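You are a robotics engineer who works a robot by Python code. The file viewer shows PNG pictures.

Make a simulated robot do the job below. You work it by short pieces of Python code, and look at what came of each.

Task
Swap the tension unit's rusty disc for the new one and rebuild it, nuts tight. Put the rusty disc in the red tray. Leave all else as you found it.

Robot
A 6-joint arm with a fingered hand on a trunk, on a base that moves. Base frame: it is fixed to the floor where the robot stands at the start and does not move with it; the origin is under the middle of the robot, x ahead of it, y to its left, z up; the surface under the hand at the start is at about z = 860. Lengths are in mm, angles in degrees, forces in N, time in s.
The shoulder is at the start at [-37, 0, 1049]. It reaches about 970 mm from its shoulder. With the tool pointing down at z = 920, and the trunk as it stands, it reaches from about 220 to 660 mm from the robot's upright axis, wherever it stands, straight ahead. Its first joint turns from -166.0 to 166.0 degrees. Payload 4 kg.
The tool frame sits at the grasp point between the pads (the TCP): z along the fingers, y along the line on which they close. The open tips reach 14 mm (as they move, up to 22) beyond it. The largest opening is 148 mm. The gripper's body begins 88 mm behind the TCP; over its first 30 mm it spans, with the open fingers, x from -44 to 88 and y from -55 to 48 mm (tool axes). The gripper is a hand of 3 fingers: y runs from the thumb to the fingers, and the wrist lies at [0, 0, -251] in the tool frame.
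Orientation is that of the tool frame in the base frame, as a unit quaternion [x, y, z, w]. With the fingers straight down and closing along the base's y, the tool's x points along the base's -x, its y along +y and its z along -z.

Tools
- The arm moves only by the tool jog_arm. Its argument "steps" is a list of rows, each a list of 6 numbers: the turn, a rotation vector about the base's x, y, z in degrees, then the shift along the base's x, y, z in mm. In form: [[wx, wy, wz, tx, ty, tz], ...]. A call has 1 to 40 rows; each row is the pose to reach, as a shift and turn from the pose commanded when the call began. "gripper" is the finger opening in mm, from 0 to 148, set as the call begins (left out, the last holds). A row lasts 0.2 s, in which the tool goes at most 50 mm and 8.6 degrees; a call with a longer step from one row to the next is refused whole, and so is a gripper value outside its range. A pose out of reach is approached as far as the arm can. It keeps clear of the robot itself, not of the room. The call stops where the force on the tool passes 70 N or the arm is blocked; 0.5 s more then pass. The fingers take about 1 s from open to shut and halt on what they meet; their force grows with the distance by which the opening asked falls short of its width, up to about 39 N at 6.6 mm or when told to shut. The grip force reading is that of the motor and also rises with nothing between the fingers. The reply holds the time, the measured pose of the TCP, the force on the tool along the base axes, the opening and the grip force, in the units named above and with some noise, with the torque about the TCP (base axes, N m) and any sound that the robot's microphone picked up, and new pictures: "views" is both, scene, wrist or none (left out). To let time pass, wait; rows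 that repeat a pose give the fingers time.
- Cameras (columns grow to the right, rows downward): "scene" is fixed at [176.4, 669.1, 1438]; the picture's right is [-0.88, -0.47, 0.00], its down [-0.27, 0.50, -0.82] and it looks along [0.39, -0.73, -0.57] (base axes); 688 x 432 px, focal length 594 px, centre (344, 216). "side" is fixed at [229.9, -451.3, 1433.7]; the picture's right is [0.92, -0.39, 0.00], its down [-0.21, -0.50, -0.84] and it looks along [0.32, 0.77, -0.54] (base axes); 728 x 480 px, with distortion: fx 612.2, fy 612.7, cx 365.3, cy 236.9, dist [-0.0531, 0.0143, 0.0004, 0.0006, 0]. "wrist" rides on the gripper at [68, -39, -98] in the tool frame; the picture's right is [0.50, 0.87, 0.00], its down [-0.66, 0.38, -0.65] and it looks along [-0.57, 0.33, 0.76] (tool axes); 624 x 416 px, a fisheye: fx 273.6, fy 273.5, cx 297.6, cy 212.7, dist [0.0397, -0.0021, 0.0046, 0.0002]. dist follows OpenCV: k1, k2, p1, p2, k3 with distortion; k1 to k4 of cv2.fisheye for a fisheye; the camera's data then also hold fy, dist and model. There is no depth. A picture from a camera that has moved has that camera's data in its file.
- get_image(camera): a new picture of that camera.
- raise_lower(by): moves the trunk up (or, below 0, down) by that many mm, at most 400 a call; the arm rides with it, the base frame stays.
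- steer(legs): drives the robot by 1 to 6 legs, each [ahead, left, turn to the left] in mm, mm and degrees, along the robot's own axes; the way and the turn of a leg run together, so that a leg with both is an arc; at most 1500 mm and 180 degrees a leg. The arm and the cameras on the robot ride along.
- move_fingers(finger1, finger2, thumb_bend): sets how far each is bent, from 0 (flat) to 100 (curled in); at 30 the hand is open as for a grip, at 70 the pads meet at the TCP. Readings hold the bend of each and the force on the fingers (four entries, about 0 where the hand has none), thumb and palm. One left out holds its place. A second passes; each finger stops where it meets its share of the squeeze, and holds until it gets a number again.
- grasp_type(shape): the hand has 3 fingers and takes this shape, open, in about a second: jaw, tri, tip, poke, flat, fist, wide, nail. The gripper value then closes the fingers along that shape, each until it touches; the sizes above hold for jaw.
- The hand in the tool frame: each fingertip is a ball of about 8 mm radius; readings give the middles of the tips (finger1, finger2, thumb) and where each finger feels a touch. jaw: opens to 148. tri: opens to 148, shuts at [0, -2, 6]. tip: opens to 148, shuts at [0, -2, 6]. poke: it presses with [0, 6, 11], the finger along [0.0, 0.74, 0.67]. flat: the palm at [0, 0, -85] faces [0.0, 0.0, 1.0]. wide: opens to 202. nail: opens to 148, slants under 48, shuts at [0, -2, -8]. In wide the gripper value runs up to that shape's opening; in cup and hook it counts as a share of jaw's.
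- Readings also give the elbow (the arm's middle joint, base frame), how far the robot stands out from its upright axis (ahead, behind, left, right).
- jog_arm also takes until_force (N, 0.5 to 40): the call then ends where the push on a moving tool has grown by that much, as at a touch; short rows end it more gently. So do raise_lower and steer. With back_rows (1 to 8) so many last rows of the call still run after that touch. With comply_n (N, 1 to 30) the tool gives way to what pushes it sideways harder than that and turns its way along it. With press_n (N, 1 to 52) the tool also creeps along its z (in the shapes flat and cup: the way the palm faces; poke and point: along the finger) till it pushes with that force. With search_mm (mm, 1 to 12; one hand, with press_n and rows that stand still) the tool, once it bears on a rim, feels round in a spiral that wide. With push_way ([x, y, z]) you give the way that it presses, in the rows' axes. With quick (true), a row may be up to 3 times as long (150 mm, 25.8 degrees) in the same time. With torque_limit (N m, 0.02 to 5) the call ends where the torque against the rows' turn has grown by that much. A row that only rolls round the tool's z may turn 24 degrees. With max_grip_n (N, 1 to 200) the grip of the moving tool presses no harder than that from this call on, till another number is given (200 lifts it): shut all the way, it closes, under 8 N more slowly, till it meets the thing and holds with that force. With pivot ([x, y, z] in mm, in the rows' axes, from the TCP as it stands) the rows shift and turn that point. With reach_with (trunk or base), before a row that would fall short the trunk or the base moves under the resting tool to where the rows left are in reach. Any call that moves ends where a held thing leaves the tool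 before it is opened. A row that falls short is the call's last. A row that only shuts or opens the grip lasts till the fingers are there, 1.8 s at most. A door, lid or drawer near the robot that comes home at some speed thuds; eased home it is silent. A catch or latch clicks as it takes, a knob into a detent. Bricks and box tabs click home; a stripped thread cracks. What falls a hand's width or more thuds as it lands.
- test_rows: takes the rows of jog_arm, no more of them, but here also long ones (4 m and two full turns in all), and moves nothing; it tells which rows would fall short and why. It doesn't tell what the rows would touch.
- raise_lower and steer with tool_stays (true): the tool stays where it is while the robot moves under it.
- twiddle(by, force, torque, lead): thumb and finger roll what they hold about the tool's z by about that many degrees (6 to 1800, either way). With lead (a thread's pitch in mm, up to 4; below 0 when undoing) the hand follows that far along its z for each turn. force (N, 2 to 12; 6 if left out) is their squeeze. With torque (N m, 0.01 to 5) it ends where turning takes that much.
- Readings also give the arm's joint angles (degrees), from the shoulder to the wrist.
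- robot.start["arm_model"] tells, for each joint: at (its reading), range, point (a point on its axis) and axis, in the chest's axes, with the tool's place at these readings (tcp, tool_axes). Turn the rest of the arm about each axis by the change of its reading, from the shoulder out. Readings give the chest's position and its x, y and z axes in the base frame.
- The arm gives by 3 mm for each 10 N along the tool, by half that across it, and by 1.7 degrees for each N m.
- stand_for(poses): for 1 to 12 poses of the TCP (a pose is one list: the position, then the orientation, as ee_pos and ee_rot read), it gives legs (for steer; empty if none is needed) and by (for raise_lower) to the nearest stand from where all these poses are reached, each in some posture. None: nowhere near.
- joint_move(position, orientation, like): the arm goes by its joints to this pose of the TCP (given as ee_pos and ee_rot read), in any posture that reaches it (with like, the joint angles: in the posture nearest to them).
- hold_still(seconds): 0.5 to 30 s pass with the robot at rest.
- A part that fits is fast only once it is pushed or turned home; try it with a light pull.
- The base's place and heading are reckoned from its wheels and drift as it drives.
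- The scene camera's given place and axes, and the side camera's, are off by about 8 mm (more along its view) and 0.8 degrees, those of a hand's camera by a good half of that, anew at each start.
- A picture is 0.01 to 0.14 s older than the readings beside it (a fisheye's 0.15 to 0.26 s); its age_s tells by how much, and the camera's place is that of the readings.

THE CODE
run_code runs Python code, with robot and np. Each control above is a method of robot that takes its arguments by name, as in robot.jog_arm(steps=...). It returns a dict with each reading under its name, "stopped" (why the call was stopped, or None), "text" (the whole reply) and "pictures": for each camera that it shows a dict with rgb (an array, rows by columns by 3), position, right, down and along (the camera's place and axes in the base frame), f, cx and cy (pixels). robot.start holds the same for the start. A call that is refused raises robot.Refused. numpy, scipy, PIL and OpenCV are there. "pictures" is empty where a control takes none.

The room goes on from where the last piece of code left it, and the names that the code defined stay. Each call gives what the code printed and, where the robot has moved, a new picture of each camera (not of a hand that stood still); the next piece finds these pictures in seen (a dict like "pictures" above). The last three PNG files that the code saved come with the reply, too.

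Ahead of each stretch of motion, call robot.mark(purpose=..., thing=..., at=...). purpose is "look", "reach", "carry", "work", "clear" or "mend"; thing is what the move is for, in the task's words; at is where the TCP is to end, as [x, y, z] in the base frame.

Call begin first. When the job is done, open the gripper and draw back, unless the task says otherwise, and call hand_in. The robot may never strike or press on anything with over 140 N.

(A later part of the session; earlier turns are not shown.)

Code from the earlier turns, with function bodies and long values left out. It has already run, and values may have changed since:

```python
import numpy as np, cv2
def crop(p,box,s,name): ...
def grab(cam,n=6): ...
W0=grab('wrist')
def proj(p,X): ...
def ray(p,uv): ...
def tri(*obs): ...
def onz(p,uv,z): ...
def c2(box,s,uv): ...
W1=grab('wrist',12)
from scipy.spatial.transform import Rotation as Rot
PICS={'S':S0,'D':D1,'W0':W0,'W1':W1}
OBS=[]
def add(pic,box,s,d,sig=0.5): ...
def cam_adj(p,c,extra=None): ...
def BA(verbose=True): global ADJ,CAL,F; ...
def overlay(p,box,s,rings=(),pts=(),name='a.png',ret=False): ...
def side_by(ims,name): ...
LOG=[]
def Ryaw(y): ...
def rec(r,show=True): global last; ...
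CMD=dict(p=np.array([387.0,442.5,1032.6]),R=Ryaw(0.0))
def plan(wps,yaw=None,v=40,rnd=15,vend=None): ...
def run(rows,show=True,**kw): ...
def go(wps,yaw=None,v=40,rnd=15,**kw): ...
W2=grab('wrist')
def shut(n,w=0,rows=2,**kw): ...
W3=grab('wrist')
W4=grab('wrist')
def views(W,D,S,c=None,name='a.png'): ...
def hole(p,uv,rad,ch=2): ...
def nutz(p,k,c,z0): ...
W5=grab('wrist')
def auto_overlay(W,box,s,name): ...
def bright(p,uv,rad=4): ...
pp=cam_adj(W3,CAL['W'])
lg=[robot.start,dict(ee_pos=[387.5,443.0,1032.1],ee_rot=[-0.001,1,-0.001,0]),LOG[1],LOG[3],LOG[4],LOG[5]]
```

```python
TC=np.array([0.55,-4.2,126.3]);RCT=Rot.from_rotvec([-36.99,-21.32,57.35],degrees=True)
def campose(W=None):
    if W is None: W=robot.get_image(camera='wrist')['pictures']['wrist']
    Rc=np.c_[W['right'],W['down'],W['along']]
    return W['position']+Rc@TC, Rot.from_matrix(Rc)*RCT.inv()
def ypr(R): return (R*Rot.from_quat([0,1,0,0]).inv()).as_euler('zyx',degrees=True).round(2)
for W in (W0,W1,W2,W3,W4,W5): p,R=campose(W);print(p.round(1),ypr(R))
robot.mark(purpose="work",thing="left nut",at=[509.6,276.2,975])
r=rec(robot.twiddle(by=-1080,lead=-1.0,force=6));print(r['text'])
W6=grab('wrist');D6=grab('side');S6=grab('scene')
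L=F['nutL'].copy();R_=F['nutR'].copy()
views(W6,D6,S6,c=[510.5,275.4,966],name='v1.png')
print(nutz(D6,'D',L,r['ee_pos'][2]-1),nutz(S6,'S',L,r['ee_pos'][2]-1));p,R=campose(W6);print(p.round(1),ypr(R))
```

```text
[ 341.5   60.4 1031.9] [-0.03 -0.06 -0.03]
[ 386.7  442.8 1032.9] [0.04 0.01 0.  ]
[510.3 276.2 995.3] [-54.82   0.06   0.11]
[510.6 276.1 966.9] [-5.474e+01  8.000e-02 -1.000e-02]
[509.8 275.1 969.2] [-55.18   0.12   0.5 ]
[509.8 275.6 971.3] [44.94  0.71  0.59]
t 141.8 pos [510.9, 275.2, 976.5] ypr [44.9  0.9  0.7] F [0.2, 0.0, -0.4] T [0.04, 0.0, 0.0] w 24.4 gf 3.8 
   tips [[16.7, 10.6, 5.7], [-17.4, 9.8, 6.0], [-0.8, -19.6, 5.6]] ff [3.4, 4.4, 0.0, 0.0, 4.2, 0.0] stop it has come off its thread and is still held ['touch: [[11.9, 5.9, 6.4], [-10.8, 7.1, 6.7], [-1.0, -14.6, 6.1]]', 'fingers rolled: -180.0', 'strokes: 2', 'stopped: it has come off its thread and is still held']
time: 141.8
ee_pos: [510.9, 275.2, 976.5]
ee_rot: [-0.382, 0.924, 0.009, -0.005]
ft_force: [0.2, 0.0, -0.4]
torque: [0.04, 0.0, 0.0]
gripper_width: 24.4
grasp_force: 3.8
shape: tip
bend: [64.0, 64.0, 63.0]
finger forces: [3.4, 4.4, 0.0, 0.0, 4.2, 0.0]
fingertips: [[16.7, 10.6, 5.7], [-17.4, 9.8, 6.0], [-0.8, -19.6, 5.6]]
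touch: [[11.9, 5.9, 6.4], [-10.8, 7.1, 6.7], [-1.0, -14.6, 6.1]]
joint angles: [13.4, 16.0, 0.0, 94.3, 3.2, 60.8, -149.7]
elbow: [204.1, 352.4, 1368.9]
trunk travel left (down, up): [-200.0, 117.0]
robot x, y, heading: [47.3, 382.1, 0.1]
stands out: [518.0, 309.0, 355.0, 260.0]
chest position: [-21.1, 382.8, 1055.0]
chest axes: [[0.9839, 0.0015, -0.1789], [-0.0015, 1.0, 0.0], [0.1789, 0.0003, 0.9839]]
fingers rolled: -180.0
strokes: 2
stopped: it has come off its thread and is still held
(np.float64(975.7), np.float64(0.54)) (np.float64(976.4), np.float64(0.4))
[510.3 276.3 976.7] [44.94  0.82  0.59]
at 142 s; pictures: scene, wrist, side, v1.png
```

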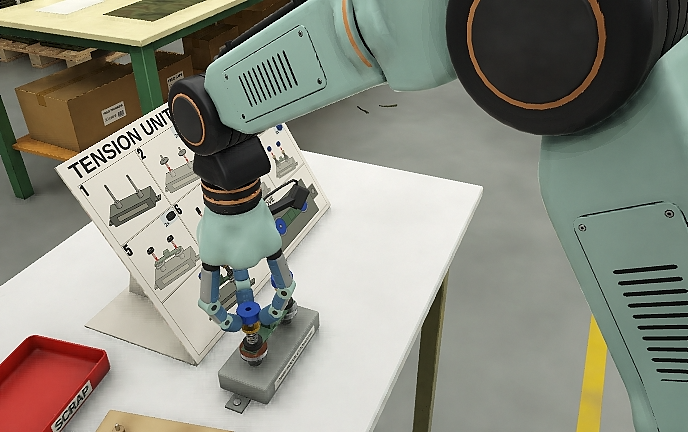

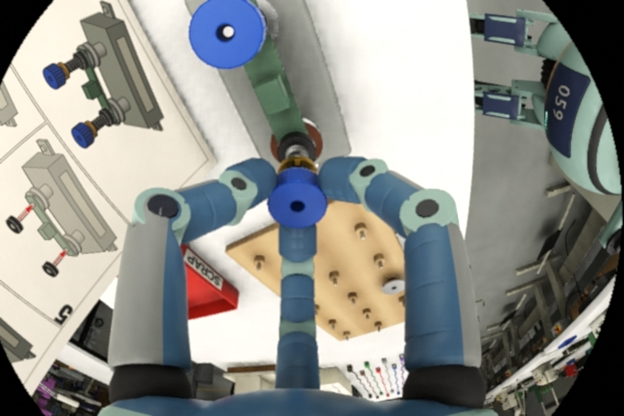

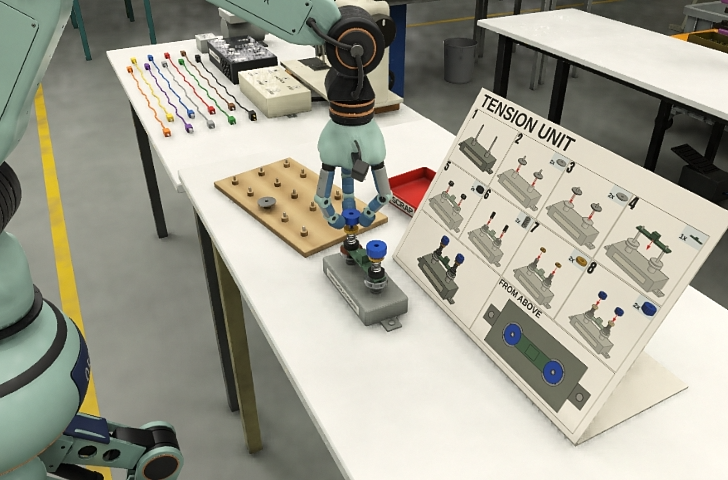

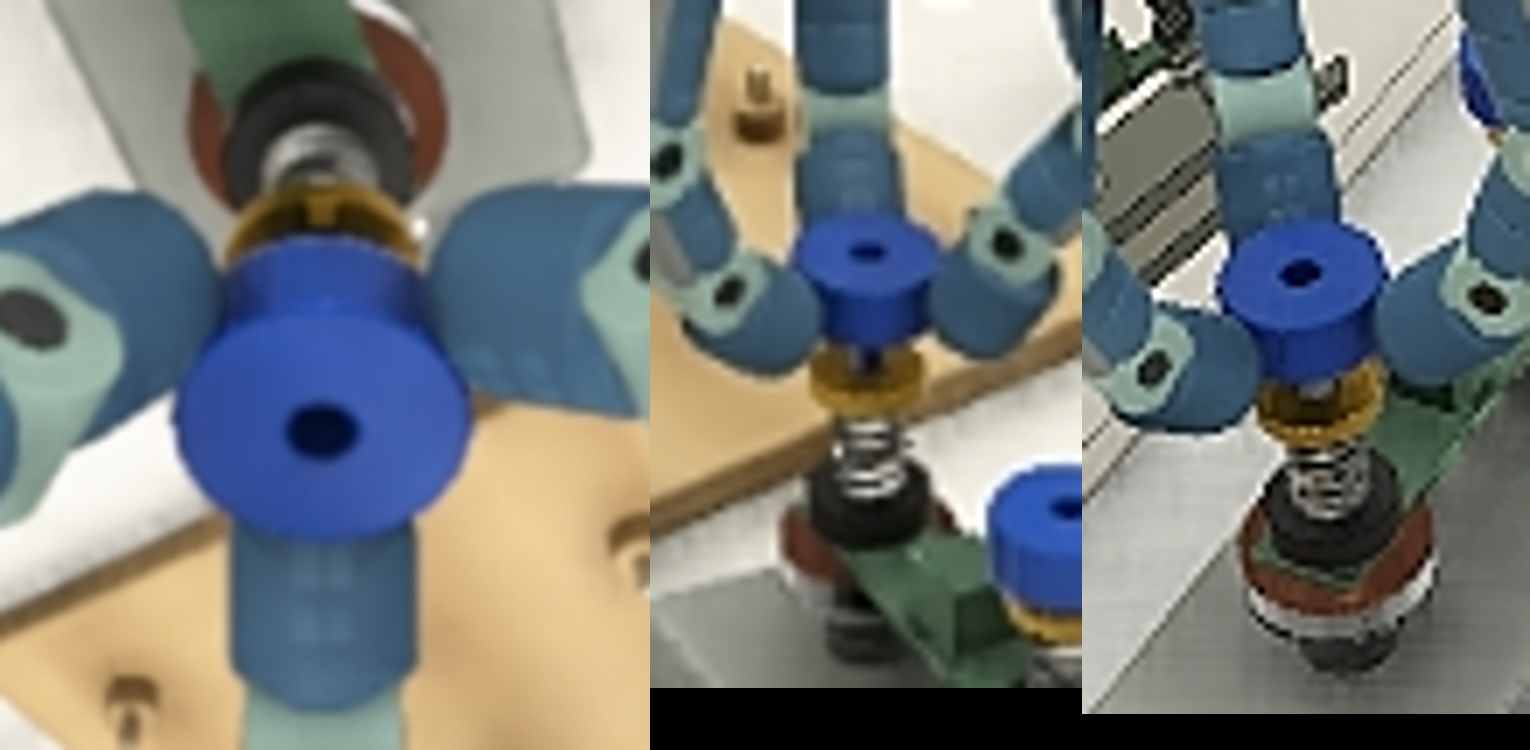

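```python
rings=[(F[n],z,r,col) for n in ('p00','p10','p11','p20','p21') for z,r,col in ((868.6,6.5,'cyan'),(877,6.5,'magenta'),(887,2,'red'))]
overlay(ADJ['W3'],(430,0,520,125),10,rings,name='a.png')
overlay(ADJ['W5'],(345,215,415,305),13,[(F[n],z,r,col) for n in ('p00','p01') for z,r,col in ((868.6,6.5,'cyan'),(877,6.5,'magenta'),(887,2,'red'))]+[(F['disc'],884.8,17,'lime')],name='b.png')
st=[(976.3,14,'yellow'),(964.3,14,'yellow'),(952,10.5,'cyan'),(948,10.5,'cyan'),(924,12,'magenta'),(917,12,'magenta'),(913,17,'lime'),(906,17,'red'),(886,8,'white')]
rings=[(L,z,r,col) for z,r,col in st]
side_by([overlay(cam_adj(S6,CAL['S']),(230,298,275,370),15,rings,ret=True),overlay(cam_adj(D6,CAL['D']),(332,205,372,272),17,rings,ret=True)],'c.png')
```

```text
at 142 s; pictures: a.png, b.png, c.png
```

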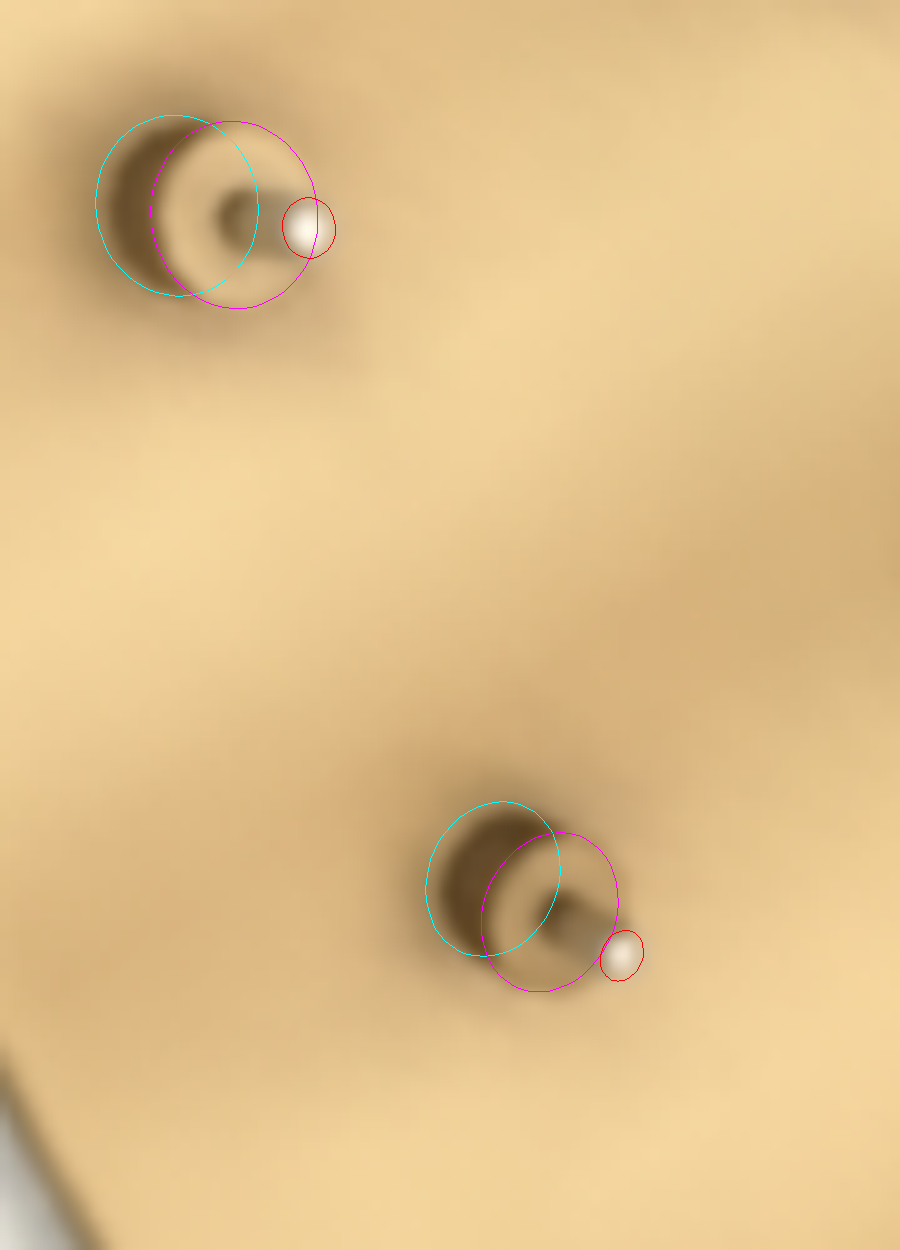

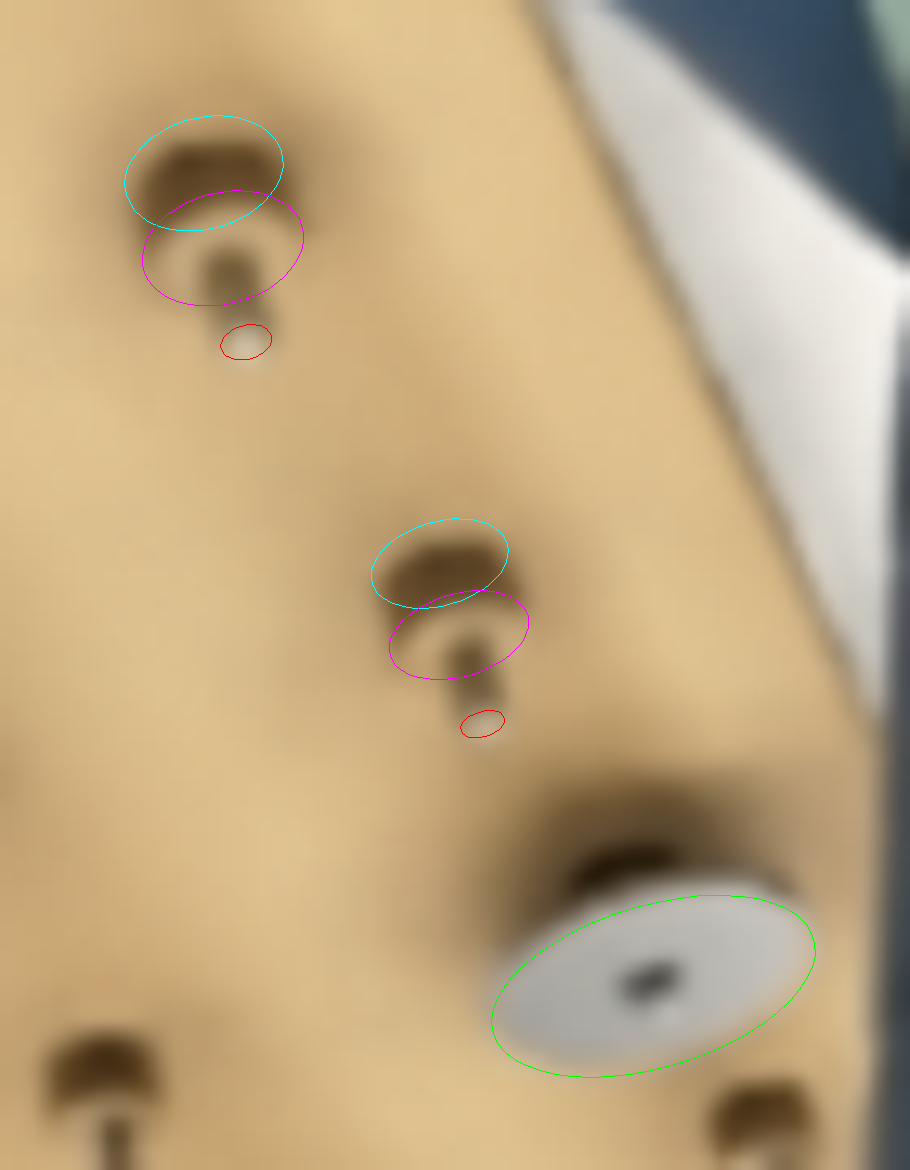

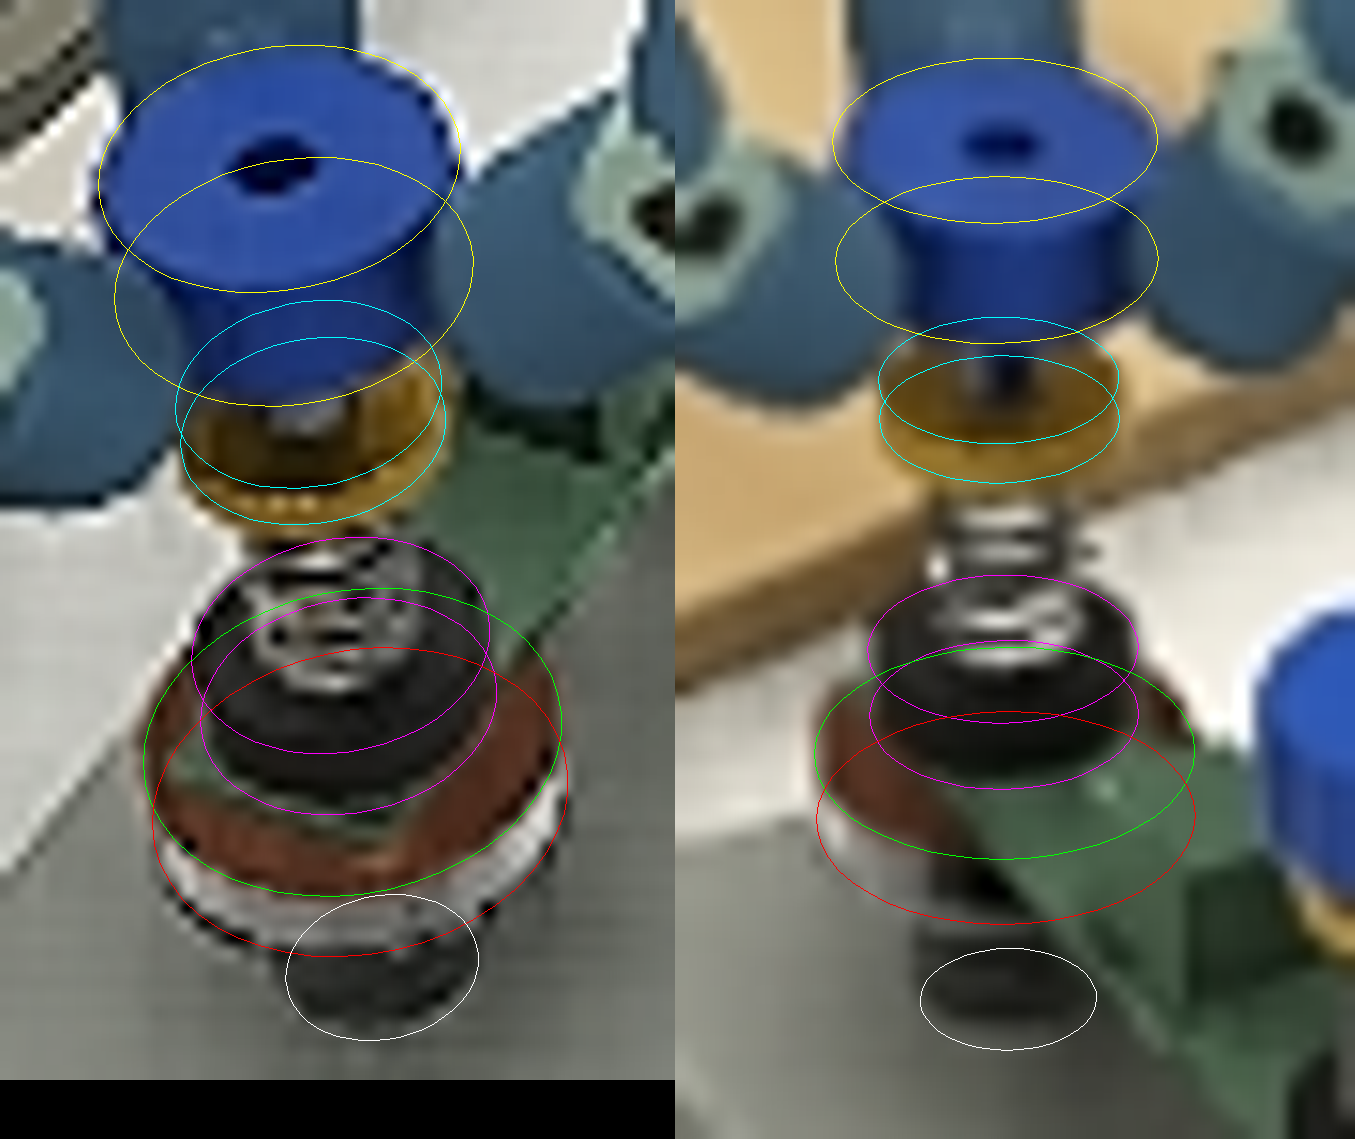

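```python
def sync():
    p,R=campose();CMD['p']=p;CMD['R']=R
def look(c=None,name='v.png',n=4,ret=False):
    global Wv,Dv,Sv
    Wv=grab('wrist',n);Dv=grab('side',n);Sv=grab('scene',n)
    p,R=campose(Wv);print('campose',p.round(2),ypr(R),'cmd',CMD['p'].round(2))
    c=p if c is None else np.array(c,float)
    ims=[overlay(Wv,(233,110,363,260),5,ret=True)]
    for q,k,h in ((Dv,'D',27),(Sv,'S',32)):
        u,v=proj(cam_adj(q,CAL[k]),c-[0,0,12])[0].astype(int)
        if v<q['rgb'].shape[0]: ims.append(overlay(q,(u-h,v-int(h*1.6),u+h,v+int(h*1.6)),int(230/h),ret=True))
    side_by(ims,name)
    return p
sync()
pg=F['p12']
robot.mark(purpose="carry",thing="left nut",at=[float(pg[0]),float(pg[1]),894])
go([(CMD['p'][0],CMD['p'][1],1003),(500,480,990),(pg[0],pg[1],950),(pg[0],pg[1],915)],yaw=45,rnd=14)
look()
auto_overlay(Wv,(150,0,450,300),4,'a.png')
```

```text
t 144.6 pos [497.5, 536.9, 916.4] ypr [44.9  0.3  0.2] F [0.1, 0.4, 0.0] T [-0.01, -0.05, 0.03] w 24.6 gf 4.3 
   tips [[17.6, 9.4, 5.2], [-17.4, 9.8, 6.0], [0.3, -19.7, 5.9]] ff [3.1, 3.6, 0.1, 0.0, 3.6, 0.0] stop None ['touch: [[11.9, 6.5, 5.5], [-11.7, 6.9, 5.8], [-1.2, -13.8, 4.5]]', "joints allow a turn about the tool's z of: [280.0, -50.0]"]
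campose [498.39 538.79 915.19] [44.94  0.38  0.32] cmd [498.51 537.9  915.  ]
at 145 s; pictures: scene, wrist, side, v.png, a.png
```

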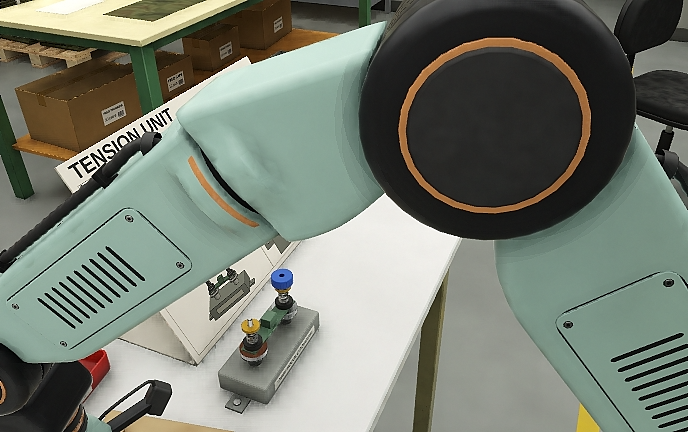

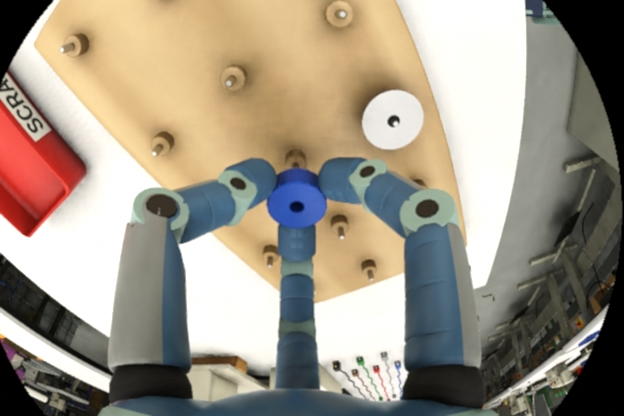

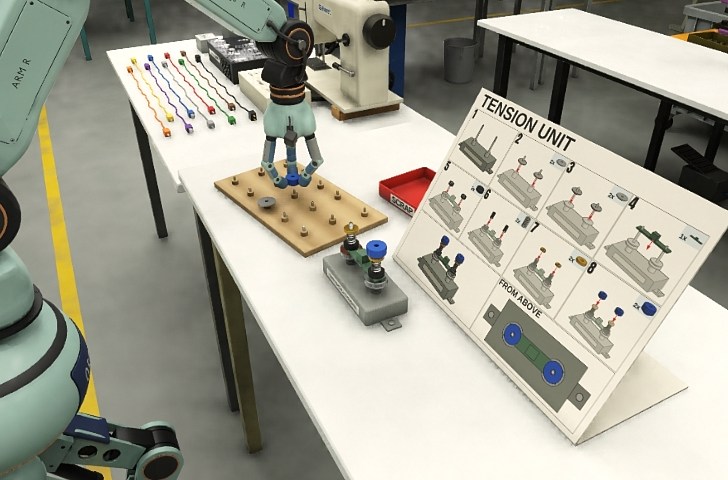

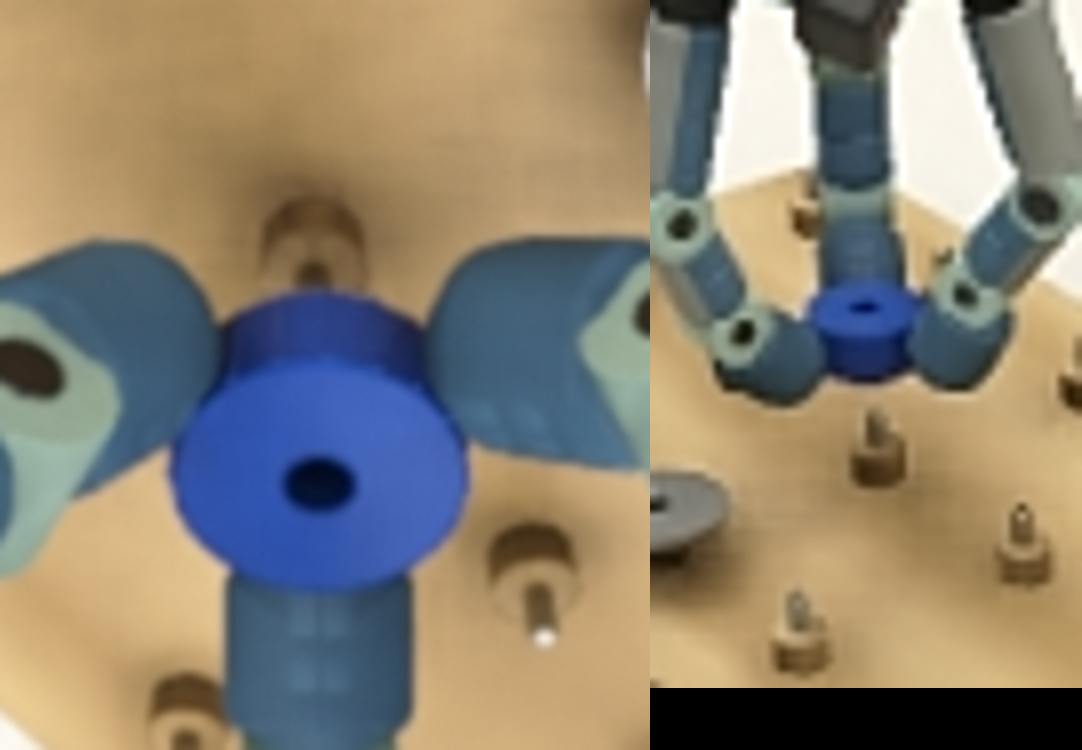

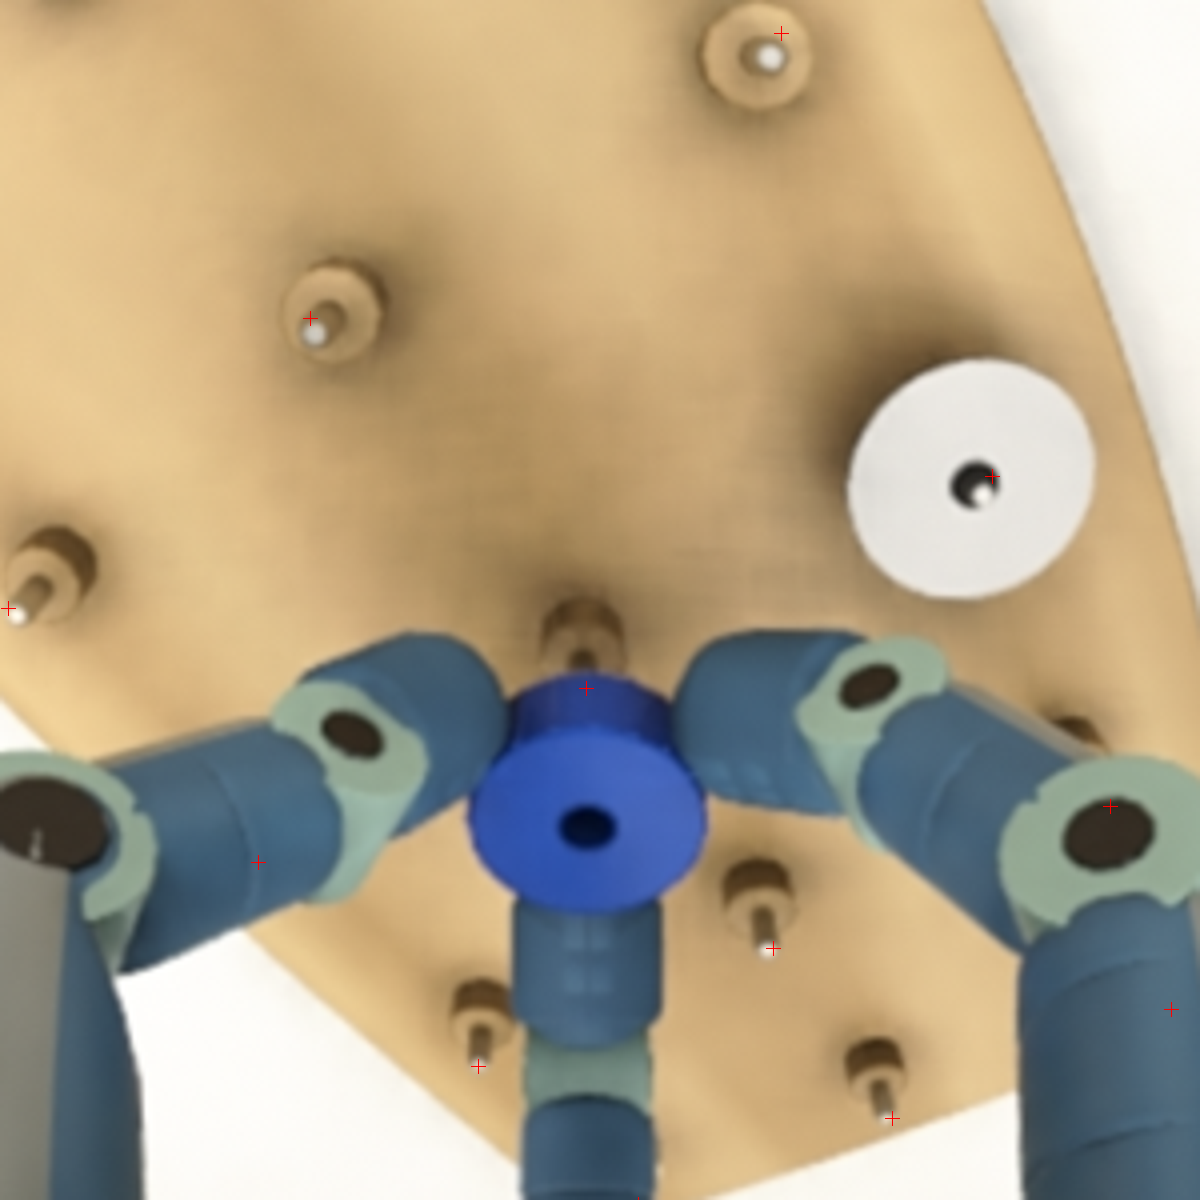

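```python
W7=Wv;D7=Dv;PICS['W7']=W7;PICS['W6']=W6
pp=cam_adj(W7,CAL['W'])
for n,uv in dict(p01=(770,57),p11=(314,333),p21=(16,615),p13=(767,949),p14=(890,1118),p24=(478,1064)).items():
    u=bright(W7,c2((150,0),4,uv),4);print(n,u.round(1),np.round(c2((150,0),4,uv),1));OBS.append(('W7',n,u,.4))
u=bright(W7,(61,51),4);print(u);OBS.append(('W7','p20',u,.4))
add('W7',(150,0),4,dict(disc=(975,484)),.4)
# held nut seen from several cameras
uv=hole(W7,c2((150,0),4,(587,828)),10);OBS.append(('W7','n7',uv,.4));print(uv)
q=cam_adj(D7,CAL['D']);uv=hole(D7,proj(q,[498.4,538.8,915])[0],3.5);OBS.append(('D','n7',uv,.4));print(uv,proj(q,[498.4,538.8,915]))
OBS.append(('W6','n6',hole(W6,(297,205.5),10),.4));OBS.append(('D','n6',hole(D6,proj(q,[*L[:2],976])[0],4.2),.4));OBS.append(('S','n6',hole(S6,proj(ADJ['S'],[*L[:2],976])[0],4.2),.4))
BA()
for k in ('W3','W6','W7'):
    n={'W3':'nutL','W6':'n6','W7':'n7'}[k];W=PICS[k];p,R=campose(W);print(k,R.inv().apply(F[n]-p).round(2))
```

```text
p01 [342.2  13.8] [342.1  13.9]
p11 [228.3  82.9] [228.1  82.9]
p21 [153.6 153.4] [153.6 153.4]
p13 [341.5 237.2] [341.4 236.9]
p14 [371.4 279.5] [372.1 279.1]
p24 [269.2 266. ] [269.1 265.6]
[61.31808732 49.51039501]
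[296.36495035 206.33839697]
[292.36066763 175.94339623] [[292.75733563 176.1784575 ]]
cost 343.1016169252069 274
W [ 1.19 -2.31  0.34 -0.15  0.03 -0.21]
D [-3.95 -2.64  1.86  0.07  0.19  0.15]
S [  3.74  -6.2  -23.1    0.69  -0.05   0.21]
W0 [-1.94  5.53  0.36  0.04 -0.   -0.07]
W1 [ 0.03  1.1  -0.43  0.03  0.02  0.02]
W2 [-0.16  0.02 -0.12 -0.02  0.02  0.05]
W5 [ 0.42  0.03 -0.07 -0.01 -0.01 -0.04]
W3 [ 0.01 -0.34 -0.3  -0.01 -0.   -0.03]
W7 [-0.39 -0.36  1.16  0.   -0.01  0.02]
W6 [ 0.15 -0.19 -0.12 -0.01 -0.   -0.  ]
b0 [459.3 355.9 865.9] [('W0', 1.1), ('W1', 0.3), ('D', 0.4), ('W2', 0.1)]
b1 [370.2 664.9 865.9] [('W1', 0.1), ('D', 0.2)]
b2 [542.6 716.7 865.9] [('W1', 0.1), ('D', 0.1)]
b3 [631.6 407.1 866. ] [('W1', 0.7), ('D', 0.3), ('S', 0.1), ('W2', 0.2), ('W5', 0.8)]
disc [441.1 522.4 881.6] [('W1', 0.2), ('D', 0.8), ('W5', 0.3), ('W7', 0.1)]
n6 [510.3 276.5 974.7] [('W6', 0.1), ('D', 0.2), ('S', 0.1)]
n7 [498.2 539.9 913.5] [('W7', 0.0), ('D', 0.1)]
nutL [509.7 276.5 965.5] [('S', 0.3), ('D', 0.1), ('W0', 0.2), ('W1', 0.3), ('W2', 0.3), ('W3', 0.3)]
nutR [515.7 196.7 965.5] [('S', 0.1), ('D', 0.2), ('W0', 0.2), ('W1', 0.2), ('W2', 0.1), ('W5', 0.1)]
p00 [474.8 407.2 884.6] [('W1', 0.4), ('D', 0.3), ('W2', 0.2), ('W5', 0.4), ('W3', 0.1)]
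p01 [458.1 465.1 884.5] [('W1', 0.4), ('D', 0.4), ('W5', 0.2), ('W7', 0.1)]
p03 [424.  580.7 884.5] [('W1', 0.1), ('D', 0.3)]
p04 [406.5 638.  884.5] [('W1', 0.2), ('D', 0.4)]
p10 [533.  424.1 884.6] [('W1', 0.4), ('D', 0.5), ('W2', 0.2), ('W3', 0.2)]
p11 [515.7 482.  884.5] [('W1', 0.4), ('D', 0.2), ('W2', 0.2), ('W5', 0.4), ('W3', 0.1), ('W7', 0.2)]
p12 [498.9 539.6 884.5] [('W1', 0.0), ('D', 0.2), ('W5', 0.3)]
p13 [481.8 597.7 884.5] [('W1', 0.1), ('D', 0.7), ('W5', 0.3), ('W7', 0.2)]
p14 [464.7 655.7 884.5] [('W1', 0.3), ('D', 0.9), ('W5', 0.7), ('W7', 0.4)]
p20 [595.  426.8 884.5] [('W1', 0.5), ('D', 0.5), ('S', 0.4), ('W2', 0.4), ('W5', 0.2), ('W3', 0.2), ('W7', 0.3)]
p21 [572.3 503.9 884.5] [('W1', 0.4), ('D', 0.0), ('W2', 0.4), ('W3', 0.3), ('W7', 0.1)]
p22 [556.9 556.7 884.5] [('W1', 0.1), ('D', 0.4), ('W2', 0.1)]
p23 [540.  614.2 884.5] [('W1', 0.2), ('D', 0.2), ('W5', 0.7)]
p24 [542.9 626.  884.5] [('W1', 32.6), ('D', 17.4), ('W5', 16.5), ('W7', 8.8)]
scrL [506.8 323.4 861.5] [('S', 0.4), ('W1', 0.4), ('W2', 0.3), ('W3', 0.4)]
scrR [520.2 149.9 861.5] [('D', 0.2), ('W0', 0.2)]
W3 [ 0.82 -0.5   1.38]
W6 [-0.15  0.2   2.07]
W7 [-0.68  0.88  1.71]
at 145 s; pictures: none, as the robot has not moved
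```

```python
OBS[:]=[(o[0],'p23',o[2],o[3]) if (o[0],o[1])==('W7','p24') else o for o in OBS]
BA()
for k in ('W3','W6','W7'):
    n={'W3':'nutL','W6':'n6','W7':'n7'}[k];W=PICS[k];p,R=campose(W);print(k,R.inv().apply(F[n]-p).round(2))
```

```text
cost 31.034463315622933 274
W [ 1.07 -2.16 -0.06 -0.18  0.07 -0.19]
D [-2.8  -0.59  3.43  0.22  0.12  0.09]
S [  3.76  -6.06 -22.92   0.72  -0.06   0.22]
W0 [-1.9   5.38  0.27  0.04 -0.   -0.06]
W1 [ 0.02  0.94 -0.32  0.04  0.02  0.03]
W2 [-0.16  0.03 -0.14 -0.03  0.02  0.05]
W5 [ 0.36  0.06 -0.    0.02 -0.01 -0.02]
W3 [ 0.02 -0.32 -0.33 -0.02  0.   -0.03]
W7 [-0.31 -0.33  1.02 -0.02 -0.   -0.01]
W6 [ 0.13 -0.2  -0.14 -0.01 -0.   -0.  ]
b0 [459.3 355.9 866.7] [('W0', 1.1), ('W1', 0.4), ('D', 0.4), ('W2', 0.1)]
b1 [370.1 664.9 866.7] [('W1', 0.1), ('D', 0.2)]
b2 [542.5 717.  866.8] [('W1', 0.2), ('D', 0.3)]
b3 [631.4 407.1 866.8] [('W1', 0.7), ('D', 0.3), ('S', 0.1), ('W2', 0.1), ('W5', 0.8)]
disc [441.2 522.3 882.1] [('W1', 0.4), ('D', 1.0), ('W5', 0.3), ('W7', 0.2)]
n6 [510.3 276.5 975. ] [('W6', 0.1), ('D', 0.3), ('S', 0.1)]
n7 [498.1 539.  914.7] [('W7', 0.1), ('D', 0.3)]
nutL [509.7 276.5 965.9] [('S', 0.4), ('D', 0.1), ('W0', 0.2), ('W1', 0.2), ('W2', 0.3), ('W3', 0.3)]
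nutR [515.7 196.7 965.8] [('S', 0.2), ('D', 0.2), ('W0', 0.2), ('W1', 0.2), ('W2', 0.2), ('W5', 0.1)]
p00 [474.7 407.1 885.2] [('W1', 0.4), ('D', 0.3), ('W2', 0.2), ('W5', 0.5), ('W3', 0.1)]
p01 [458.2 465.  885.2] [('W1', 0.3), ('D', 0.5), ('W5', 0.5), ('W7', 0.1)]
p03 [424.  580.7 885.2] [('W1', 0.1), ('D', 0.3)]
p04 [406.4 638.2 885.2] [('W1', 0.2), ('D', 0.3)]
p10 [532.8 424.  885.2] [('W1', 0.4), ('D', 0.5), ('W2', 0.2), ('W3', 0.2)]
p11 [515.6 481.9 885.2] [('W1', 0.4), ('D', 0.2), ('W2', 0.2), ('W5', 0.3), ('W3', 0.1), ('W7', 0.1)]
p12 [498.8 539.7 885.2] [('W1', 0.1), ('D', 0.2), ('W5', 0.1)]
p13 [481.9 597.4 885.2] [('W1', 0.1), ('D', 0.5), ('W5', 0.1), ('W7', 0.0)]
p14 [464.7 655.5 885.2] [('W1', 0.2), ('D', 0.7), ('W5', 0.4), ('W7', 0.2)]
p20 [594.7 426.8 885.1] [('W1', 0.4), ('D', 0.4), ('S', 0.3), ('W2', 0.4), ('W5', 0.3), ('W3', 0.3), ('W7', 0.3)]
p21 [572.1 503.7 885.2] [('W1', 0.2), ('D', 0.2), ('W2', 0.4), ('W3', 0.3), ('W7', 0.1)]
p22 [556.8 556.7 885.2] [('W1', 0.1), ('D', 0.3), ('W2', 0.1)]
p23 [539.7 614.4 885.2] [('W1', 0.2), ('D', 0.2), ('W5', 0.6), ('W7', 0.1)]
p24 [522.4 672.3 885.2] [('W1', 0.4), ('D', 0.3), ('W5', 0.6)]
scrL [506.7 323.4 862.1] [('S', 0.4), ('W1', 0.4), ('W2', 0.3), ('W3', 0.4)]
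scrR [520.2 149.9 862.1] [('D', 0.2), ('W0', 0.2)]
W3 [ 0.84 -0.54  1.  ]
W6 [-0.14  0.17  1.75]
W7 [0.   0.36 0.51]
at 145 s; pictures: none, as the robot has not moved
```

```python
def down(dxy,zs,f=2.5,**kw):
    rows=[[0,0,0,float(dxy[0]),float(dxy[1]),-float(z)] for z in zs]
    r=run(rows,until_force=f,**kw)
    if r['stopped']: 
        p,R=campose();CMD['p']=p
    return r
r=down((0.7,0.7),[4,8,11,13.5,16,18.5,20.5,22,23,24,25,26,27,28,29]);print(r['text'])
look()
```

```text
t 147.0 pos [498.6, 537.9, 896.7] ypr [44.9  0.3  0.2] F [0.2, -0.4, 1.6] T [0.01, 0.01, 0.01] w 23.3 gf 5.3 
   tips [[17.6, 9.4, 5.2], [-17.4, 9.8, 6.0], [0.0, -20.8, 6.0]] ff [4.1, 4.8, 0.1, 0.0, 4.6, 0.0] stop stopped in row 9: the force on the tool changed by as much as was asked; the commanded pose now lies on the row's line, as far along as the tool got ['touch: [[11.7, 6.5, 4.0], [-11.2, 7.0, 5.6], [-0.5, -13.5, 6.5]]', "joints allow a turn about the tool's z of: [280.0, -50.0]", "stopped in row 9: the force on the tool changed by as much as was asked; the commanded pose now lies on the row's line, as far along as the tool got"]
STOPPED stopped in row 9: the force on the tool changed by as much as was asked; the commanded pose now lies on the row's line, as far along as the tool got
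time: 147.0
ee_pos: [498.6, 537.9, 896.7]
ee_rot: [-0.382, 0.924, 0.003, -0.002]
ft_force: [0.2, -0.4, 1.6]
torque: [0.01, 0.01, 0.01]
gripper_width: 23.3
grasp_force: 5.3
shape: tip
bend: [64.0, 64.0, 64.0]
finger forces: [4.1, 4.8, 0.1, 0.0, 4.6, 0.0]
fingertips: [[17.6, 9.4, 5.2], [-17.4, 9.8, 6.0], [0.0, -20.8, 6.0]]
touch: [[11.7, 6.5, 4.0], [-11.2, 7.0, 5.6], [-0.5, -13.5, 6.5]]
joint angles: [-18.2, 22.1, 0.0, 99.5, -3.8, 48.9, -114.4]
elbow: [234.0, 439.0, 1345.6]
joints allow a turn about the tool's z of: [280.0, -50.0]
trunk travel left (down, up): [-200.0, 117.0]
robot x, y, heading: [47.3, 382.1, 0.1]
stands out: [510.0, 309.0, 355.0, 260.0]
chest position: [-21.2, 382.8, 1055.0]
chest axes: [[0.9839, 0.0015, -0.1788], [-0.0015, 1.0, 0.0001], [0.1788, 0.0002, 0.9839]]
stopped in row 9: the force on the tool changed by as much as was asked; the commanded pose now lies on the row's line, as far along as the tool got
campose [498.99 539.11 895.38] [44.95  0.31  0.21] cmd [498.99 539.11 895.38]
at 147 s; pictures: scene, wrist, side, v.png
```

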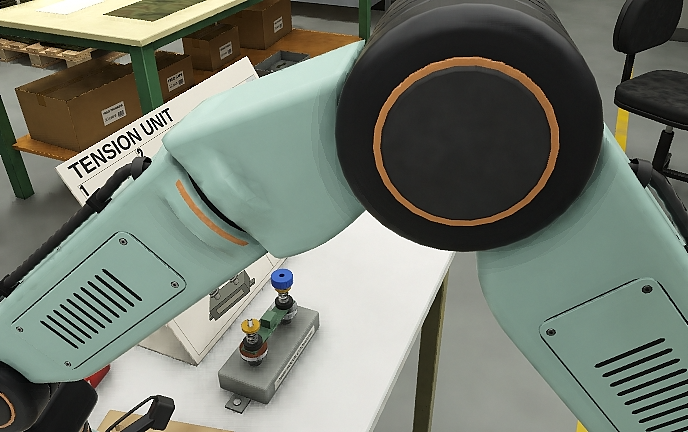

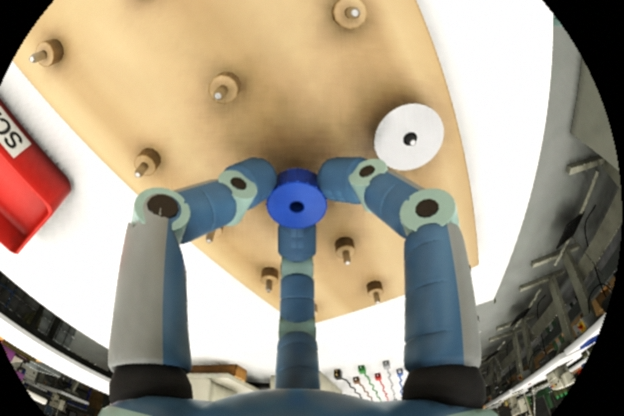

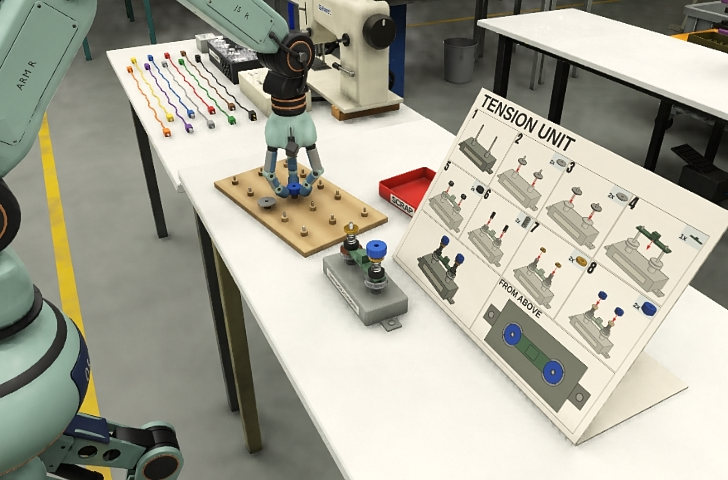

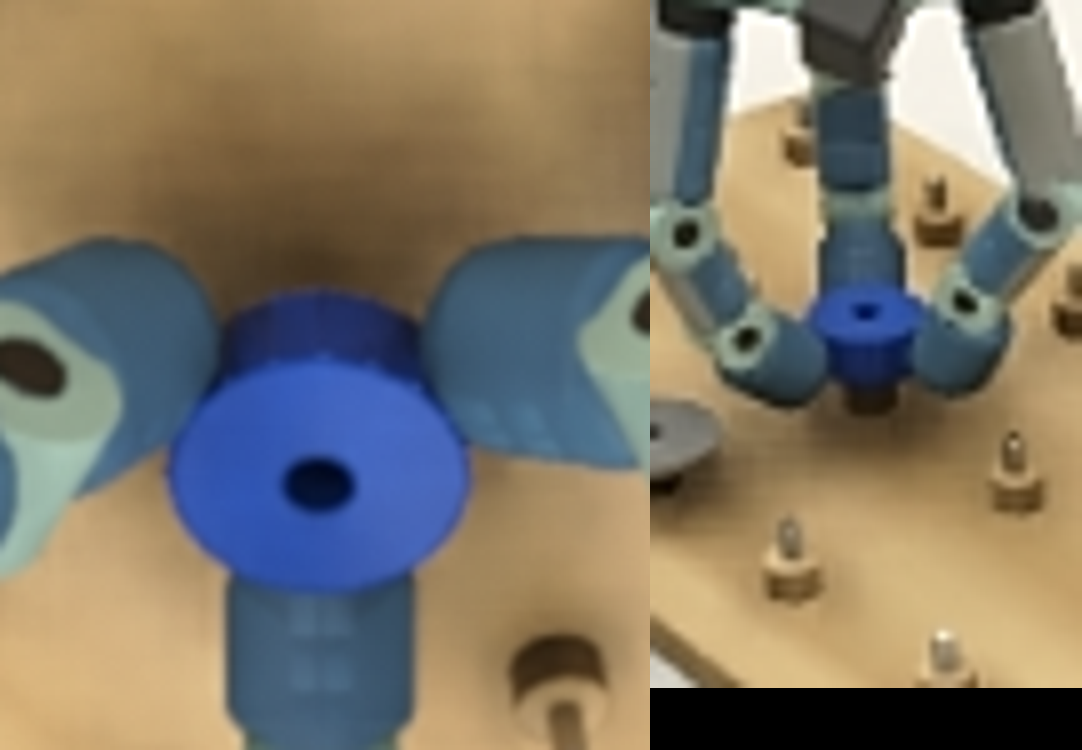

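```python
PARK={'nutL':dict(p=CMD['p'].copy(),yaw=45)}
def release(w,rows=2): return run([[0]*6]*rows,gripper=w)
L=F['nutL'].copy();R_=F['nutR'].copy()
robot.mark(purpose="clear",thing="left nut",at=[499,539,930])
release(40)
robot.mark(purpose="reach",thing="right nut",at=[float(R_[0]),float(R_[1]),966.5])
p=CMD['p']
go([(p[0],p[1],950),(505,400,1005),(R_[0],R_[1],1010),(R_[0],R_[1],986)],yaw=-55,rnd=25)
look()
auto_overlay(Wv,(220,0,560,260),4,'a.png')
crop(Dv,(255,165,385,265),9,'b.png')
```

```text
t 148.1 pos [499.9, 538.6, 894.9] ypr [44.9  0.3  0.2] F [-0.3, 0.4, 0.3] T [-0.01, 0.0, -0.03] w 40.3 gf 0.1 
   tips [[24.0, 14.0, 6.6], [-23.4, 14.1, 6.0], [-0.2, -28.0, 6.5]] ff [0.0, 0.0, 0.0, 0.1, 0.1, 0.0] stop None ['mean force: [0.15, -0.24, 0.86]', "joints allow a turn about the tool's z of: [280.0, -50.0]"]
t 151.9 pos [514.8, 195.3, 987.0] ypr [-54.8  -0.   -0.2] F [-0.5, -0.2, -0.2] T [0.02, 0.0, -0.01] w 40.3 gf 0.1 
   tips [[24.0, 14.0, 6.6], [-23.4, 14.1, 6.0], [-0.2, -28.0, 6.5]] ff [0.0, 0.0, 0.1, 0.1, 0.0, 0.0] stop None ["joints allow a turn about the tool's z of: [230.0, -110.0]"]
campose [516.3  195.34 985.38] [-54.75  -0.07  -0.15] cmd [515.71 196.71 986.  ]
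at 152 s; pictures: scene, wrist, side, v.png, a.png, b.png
```

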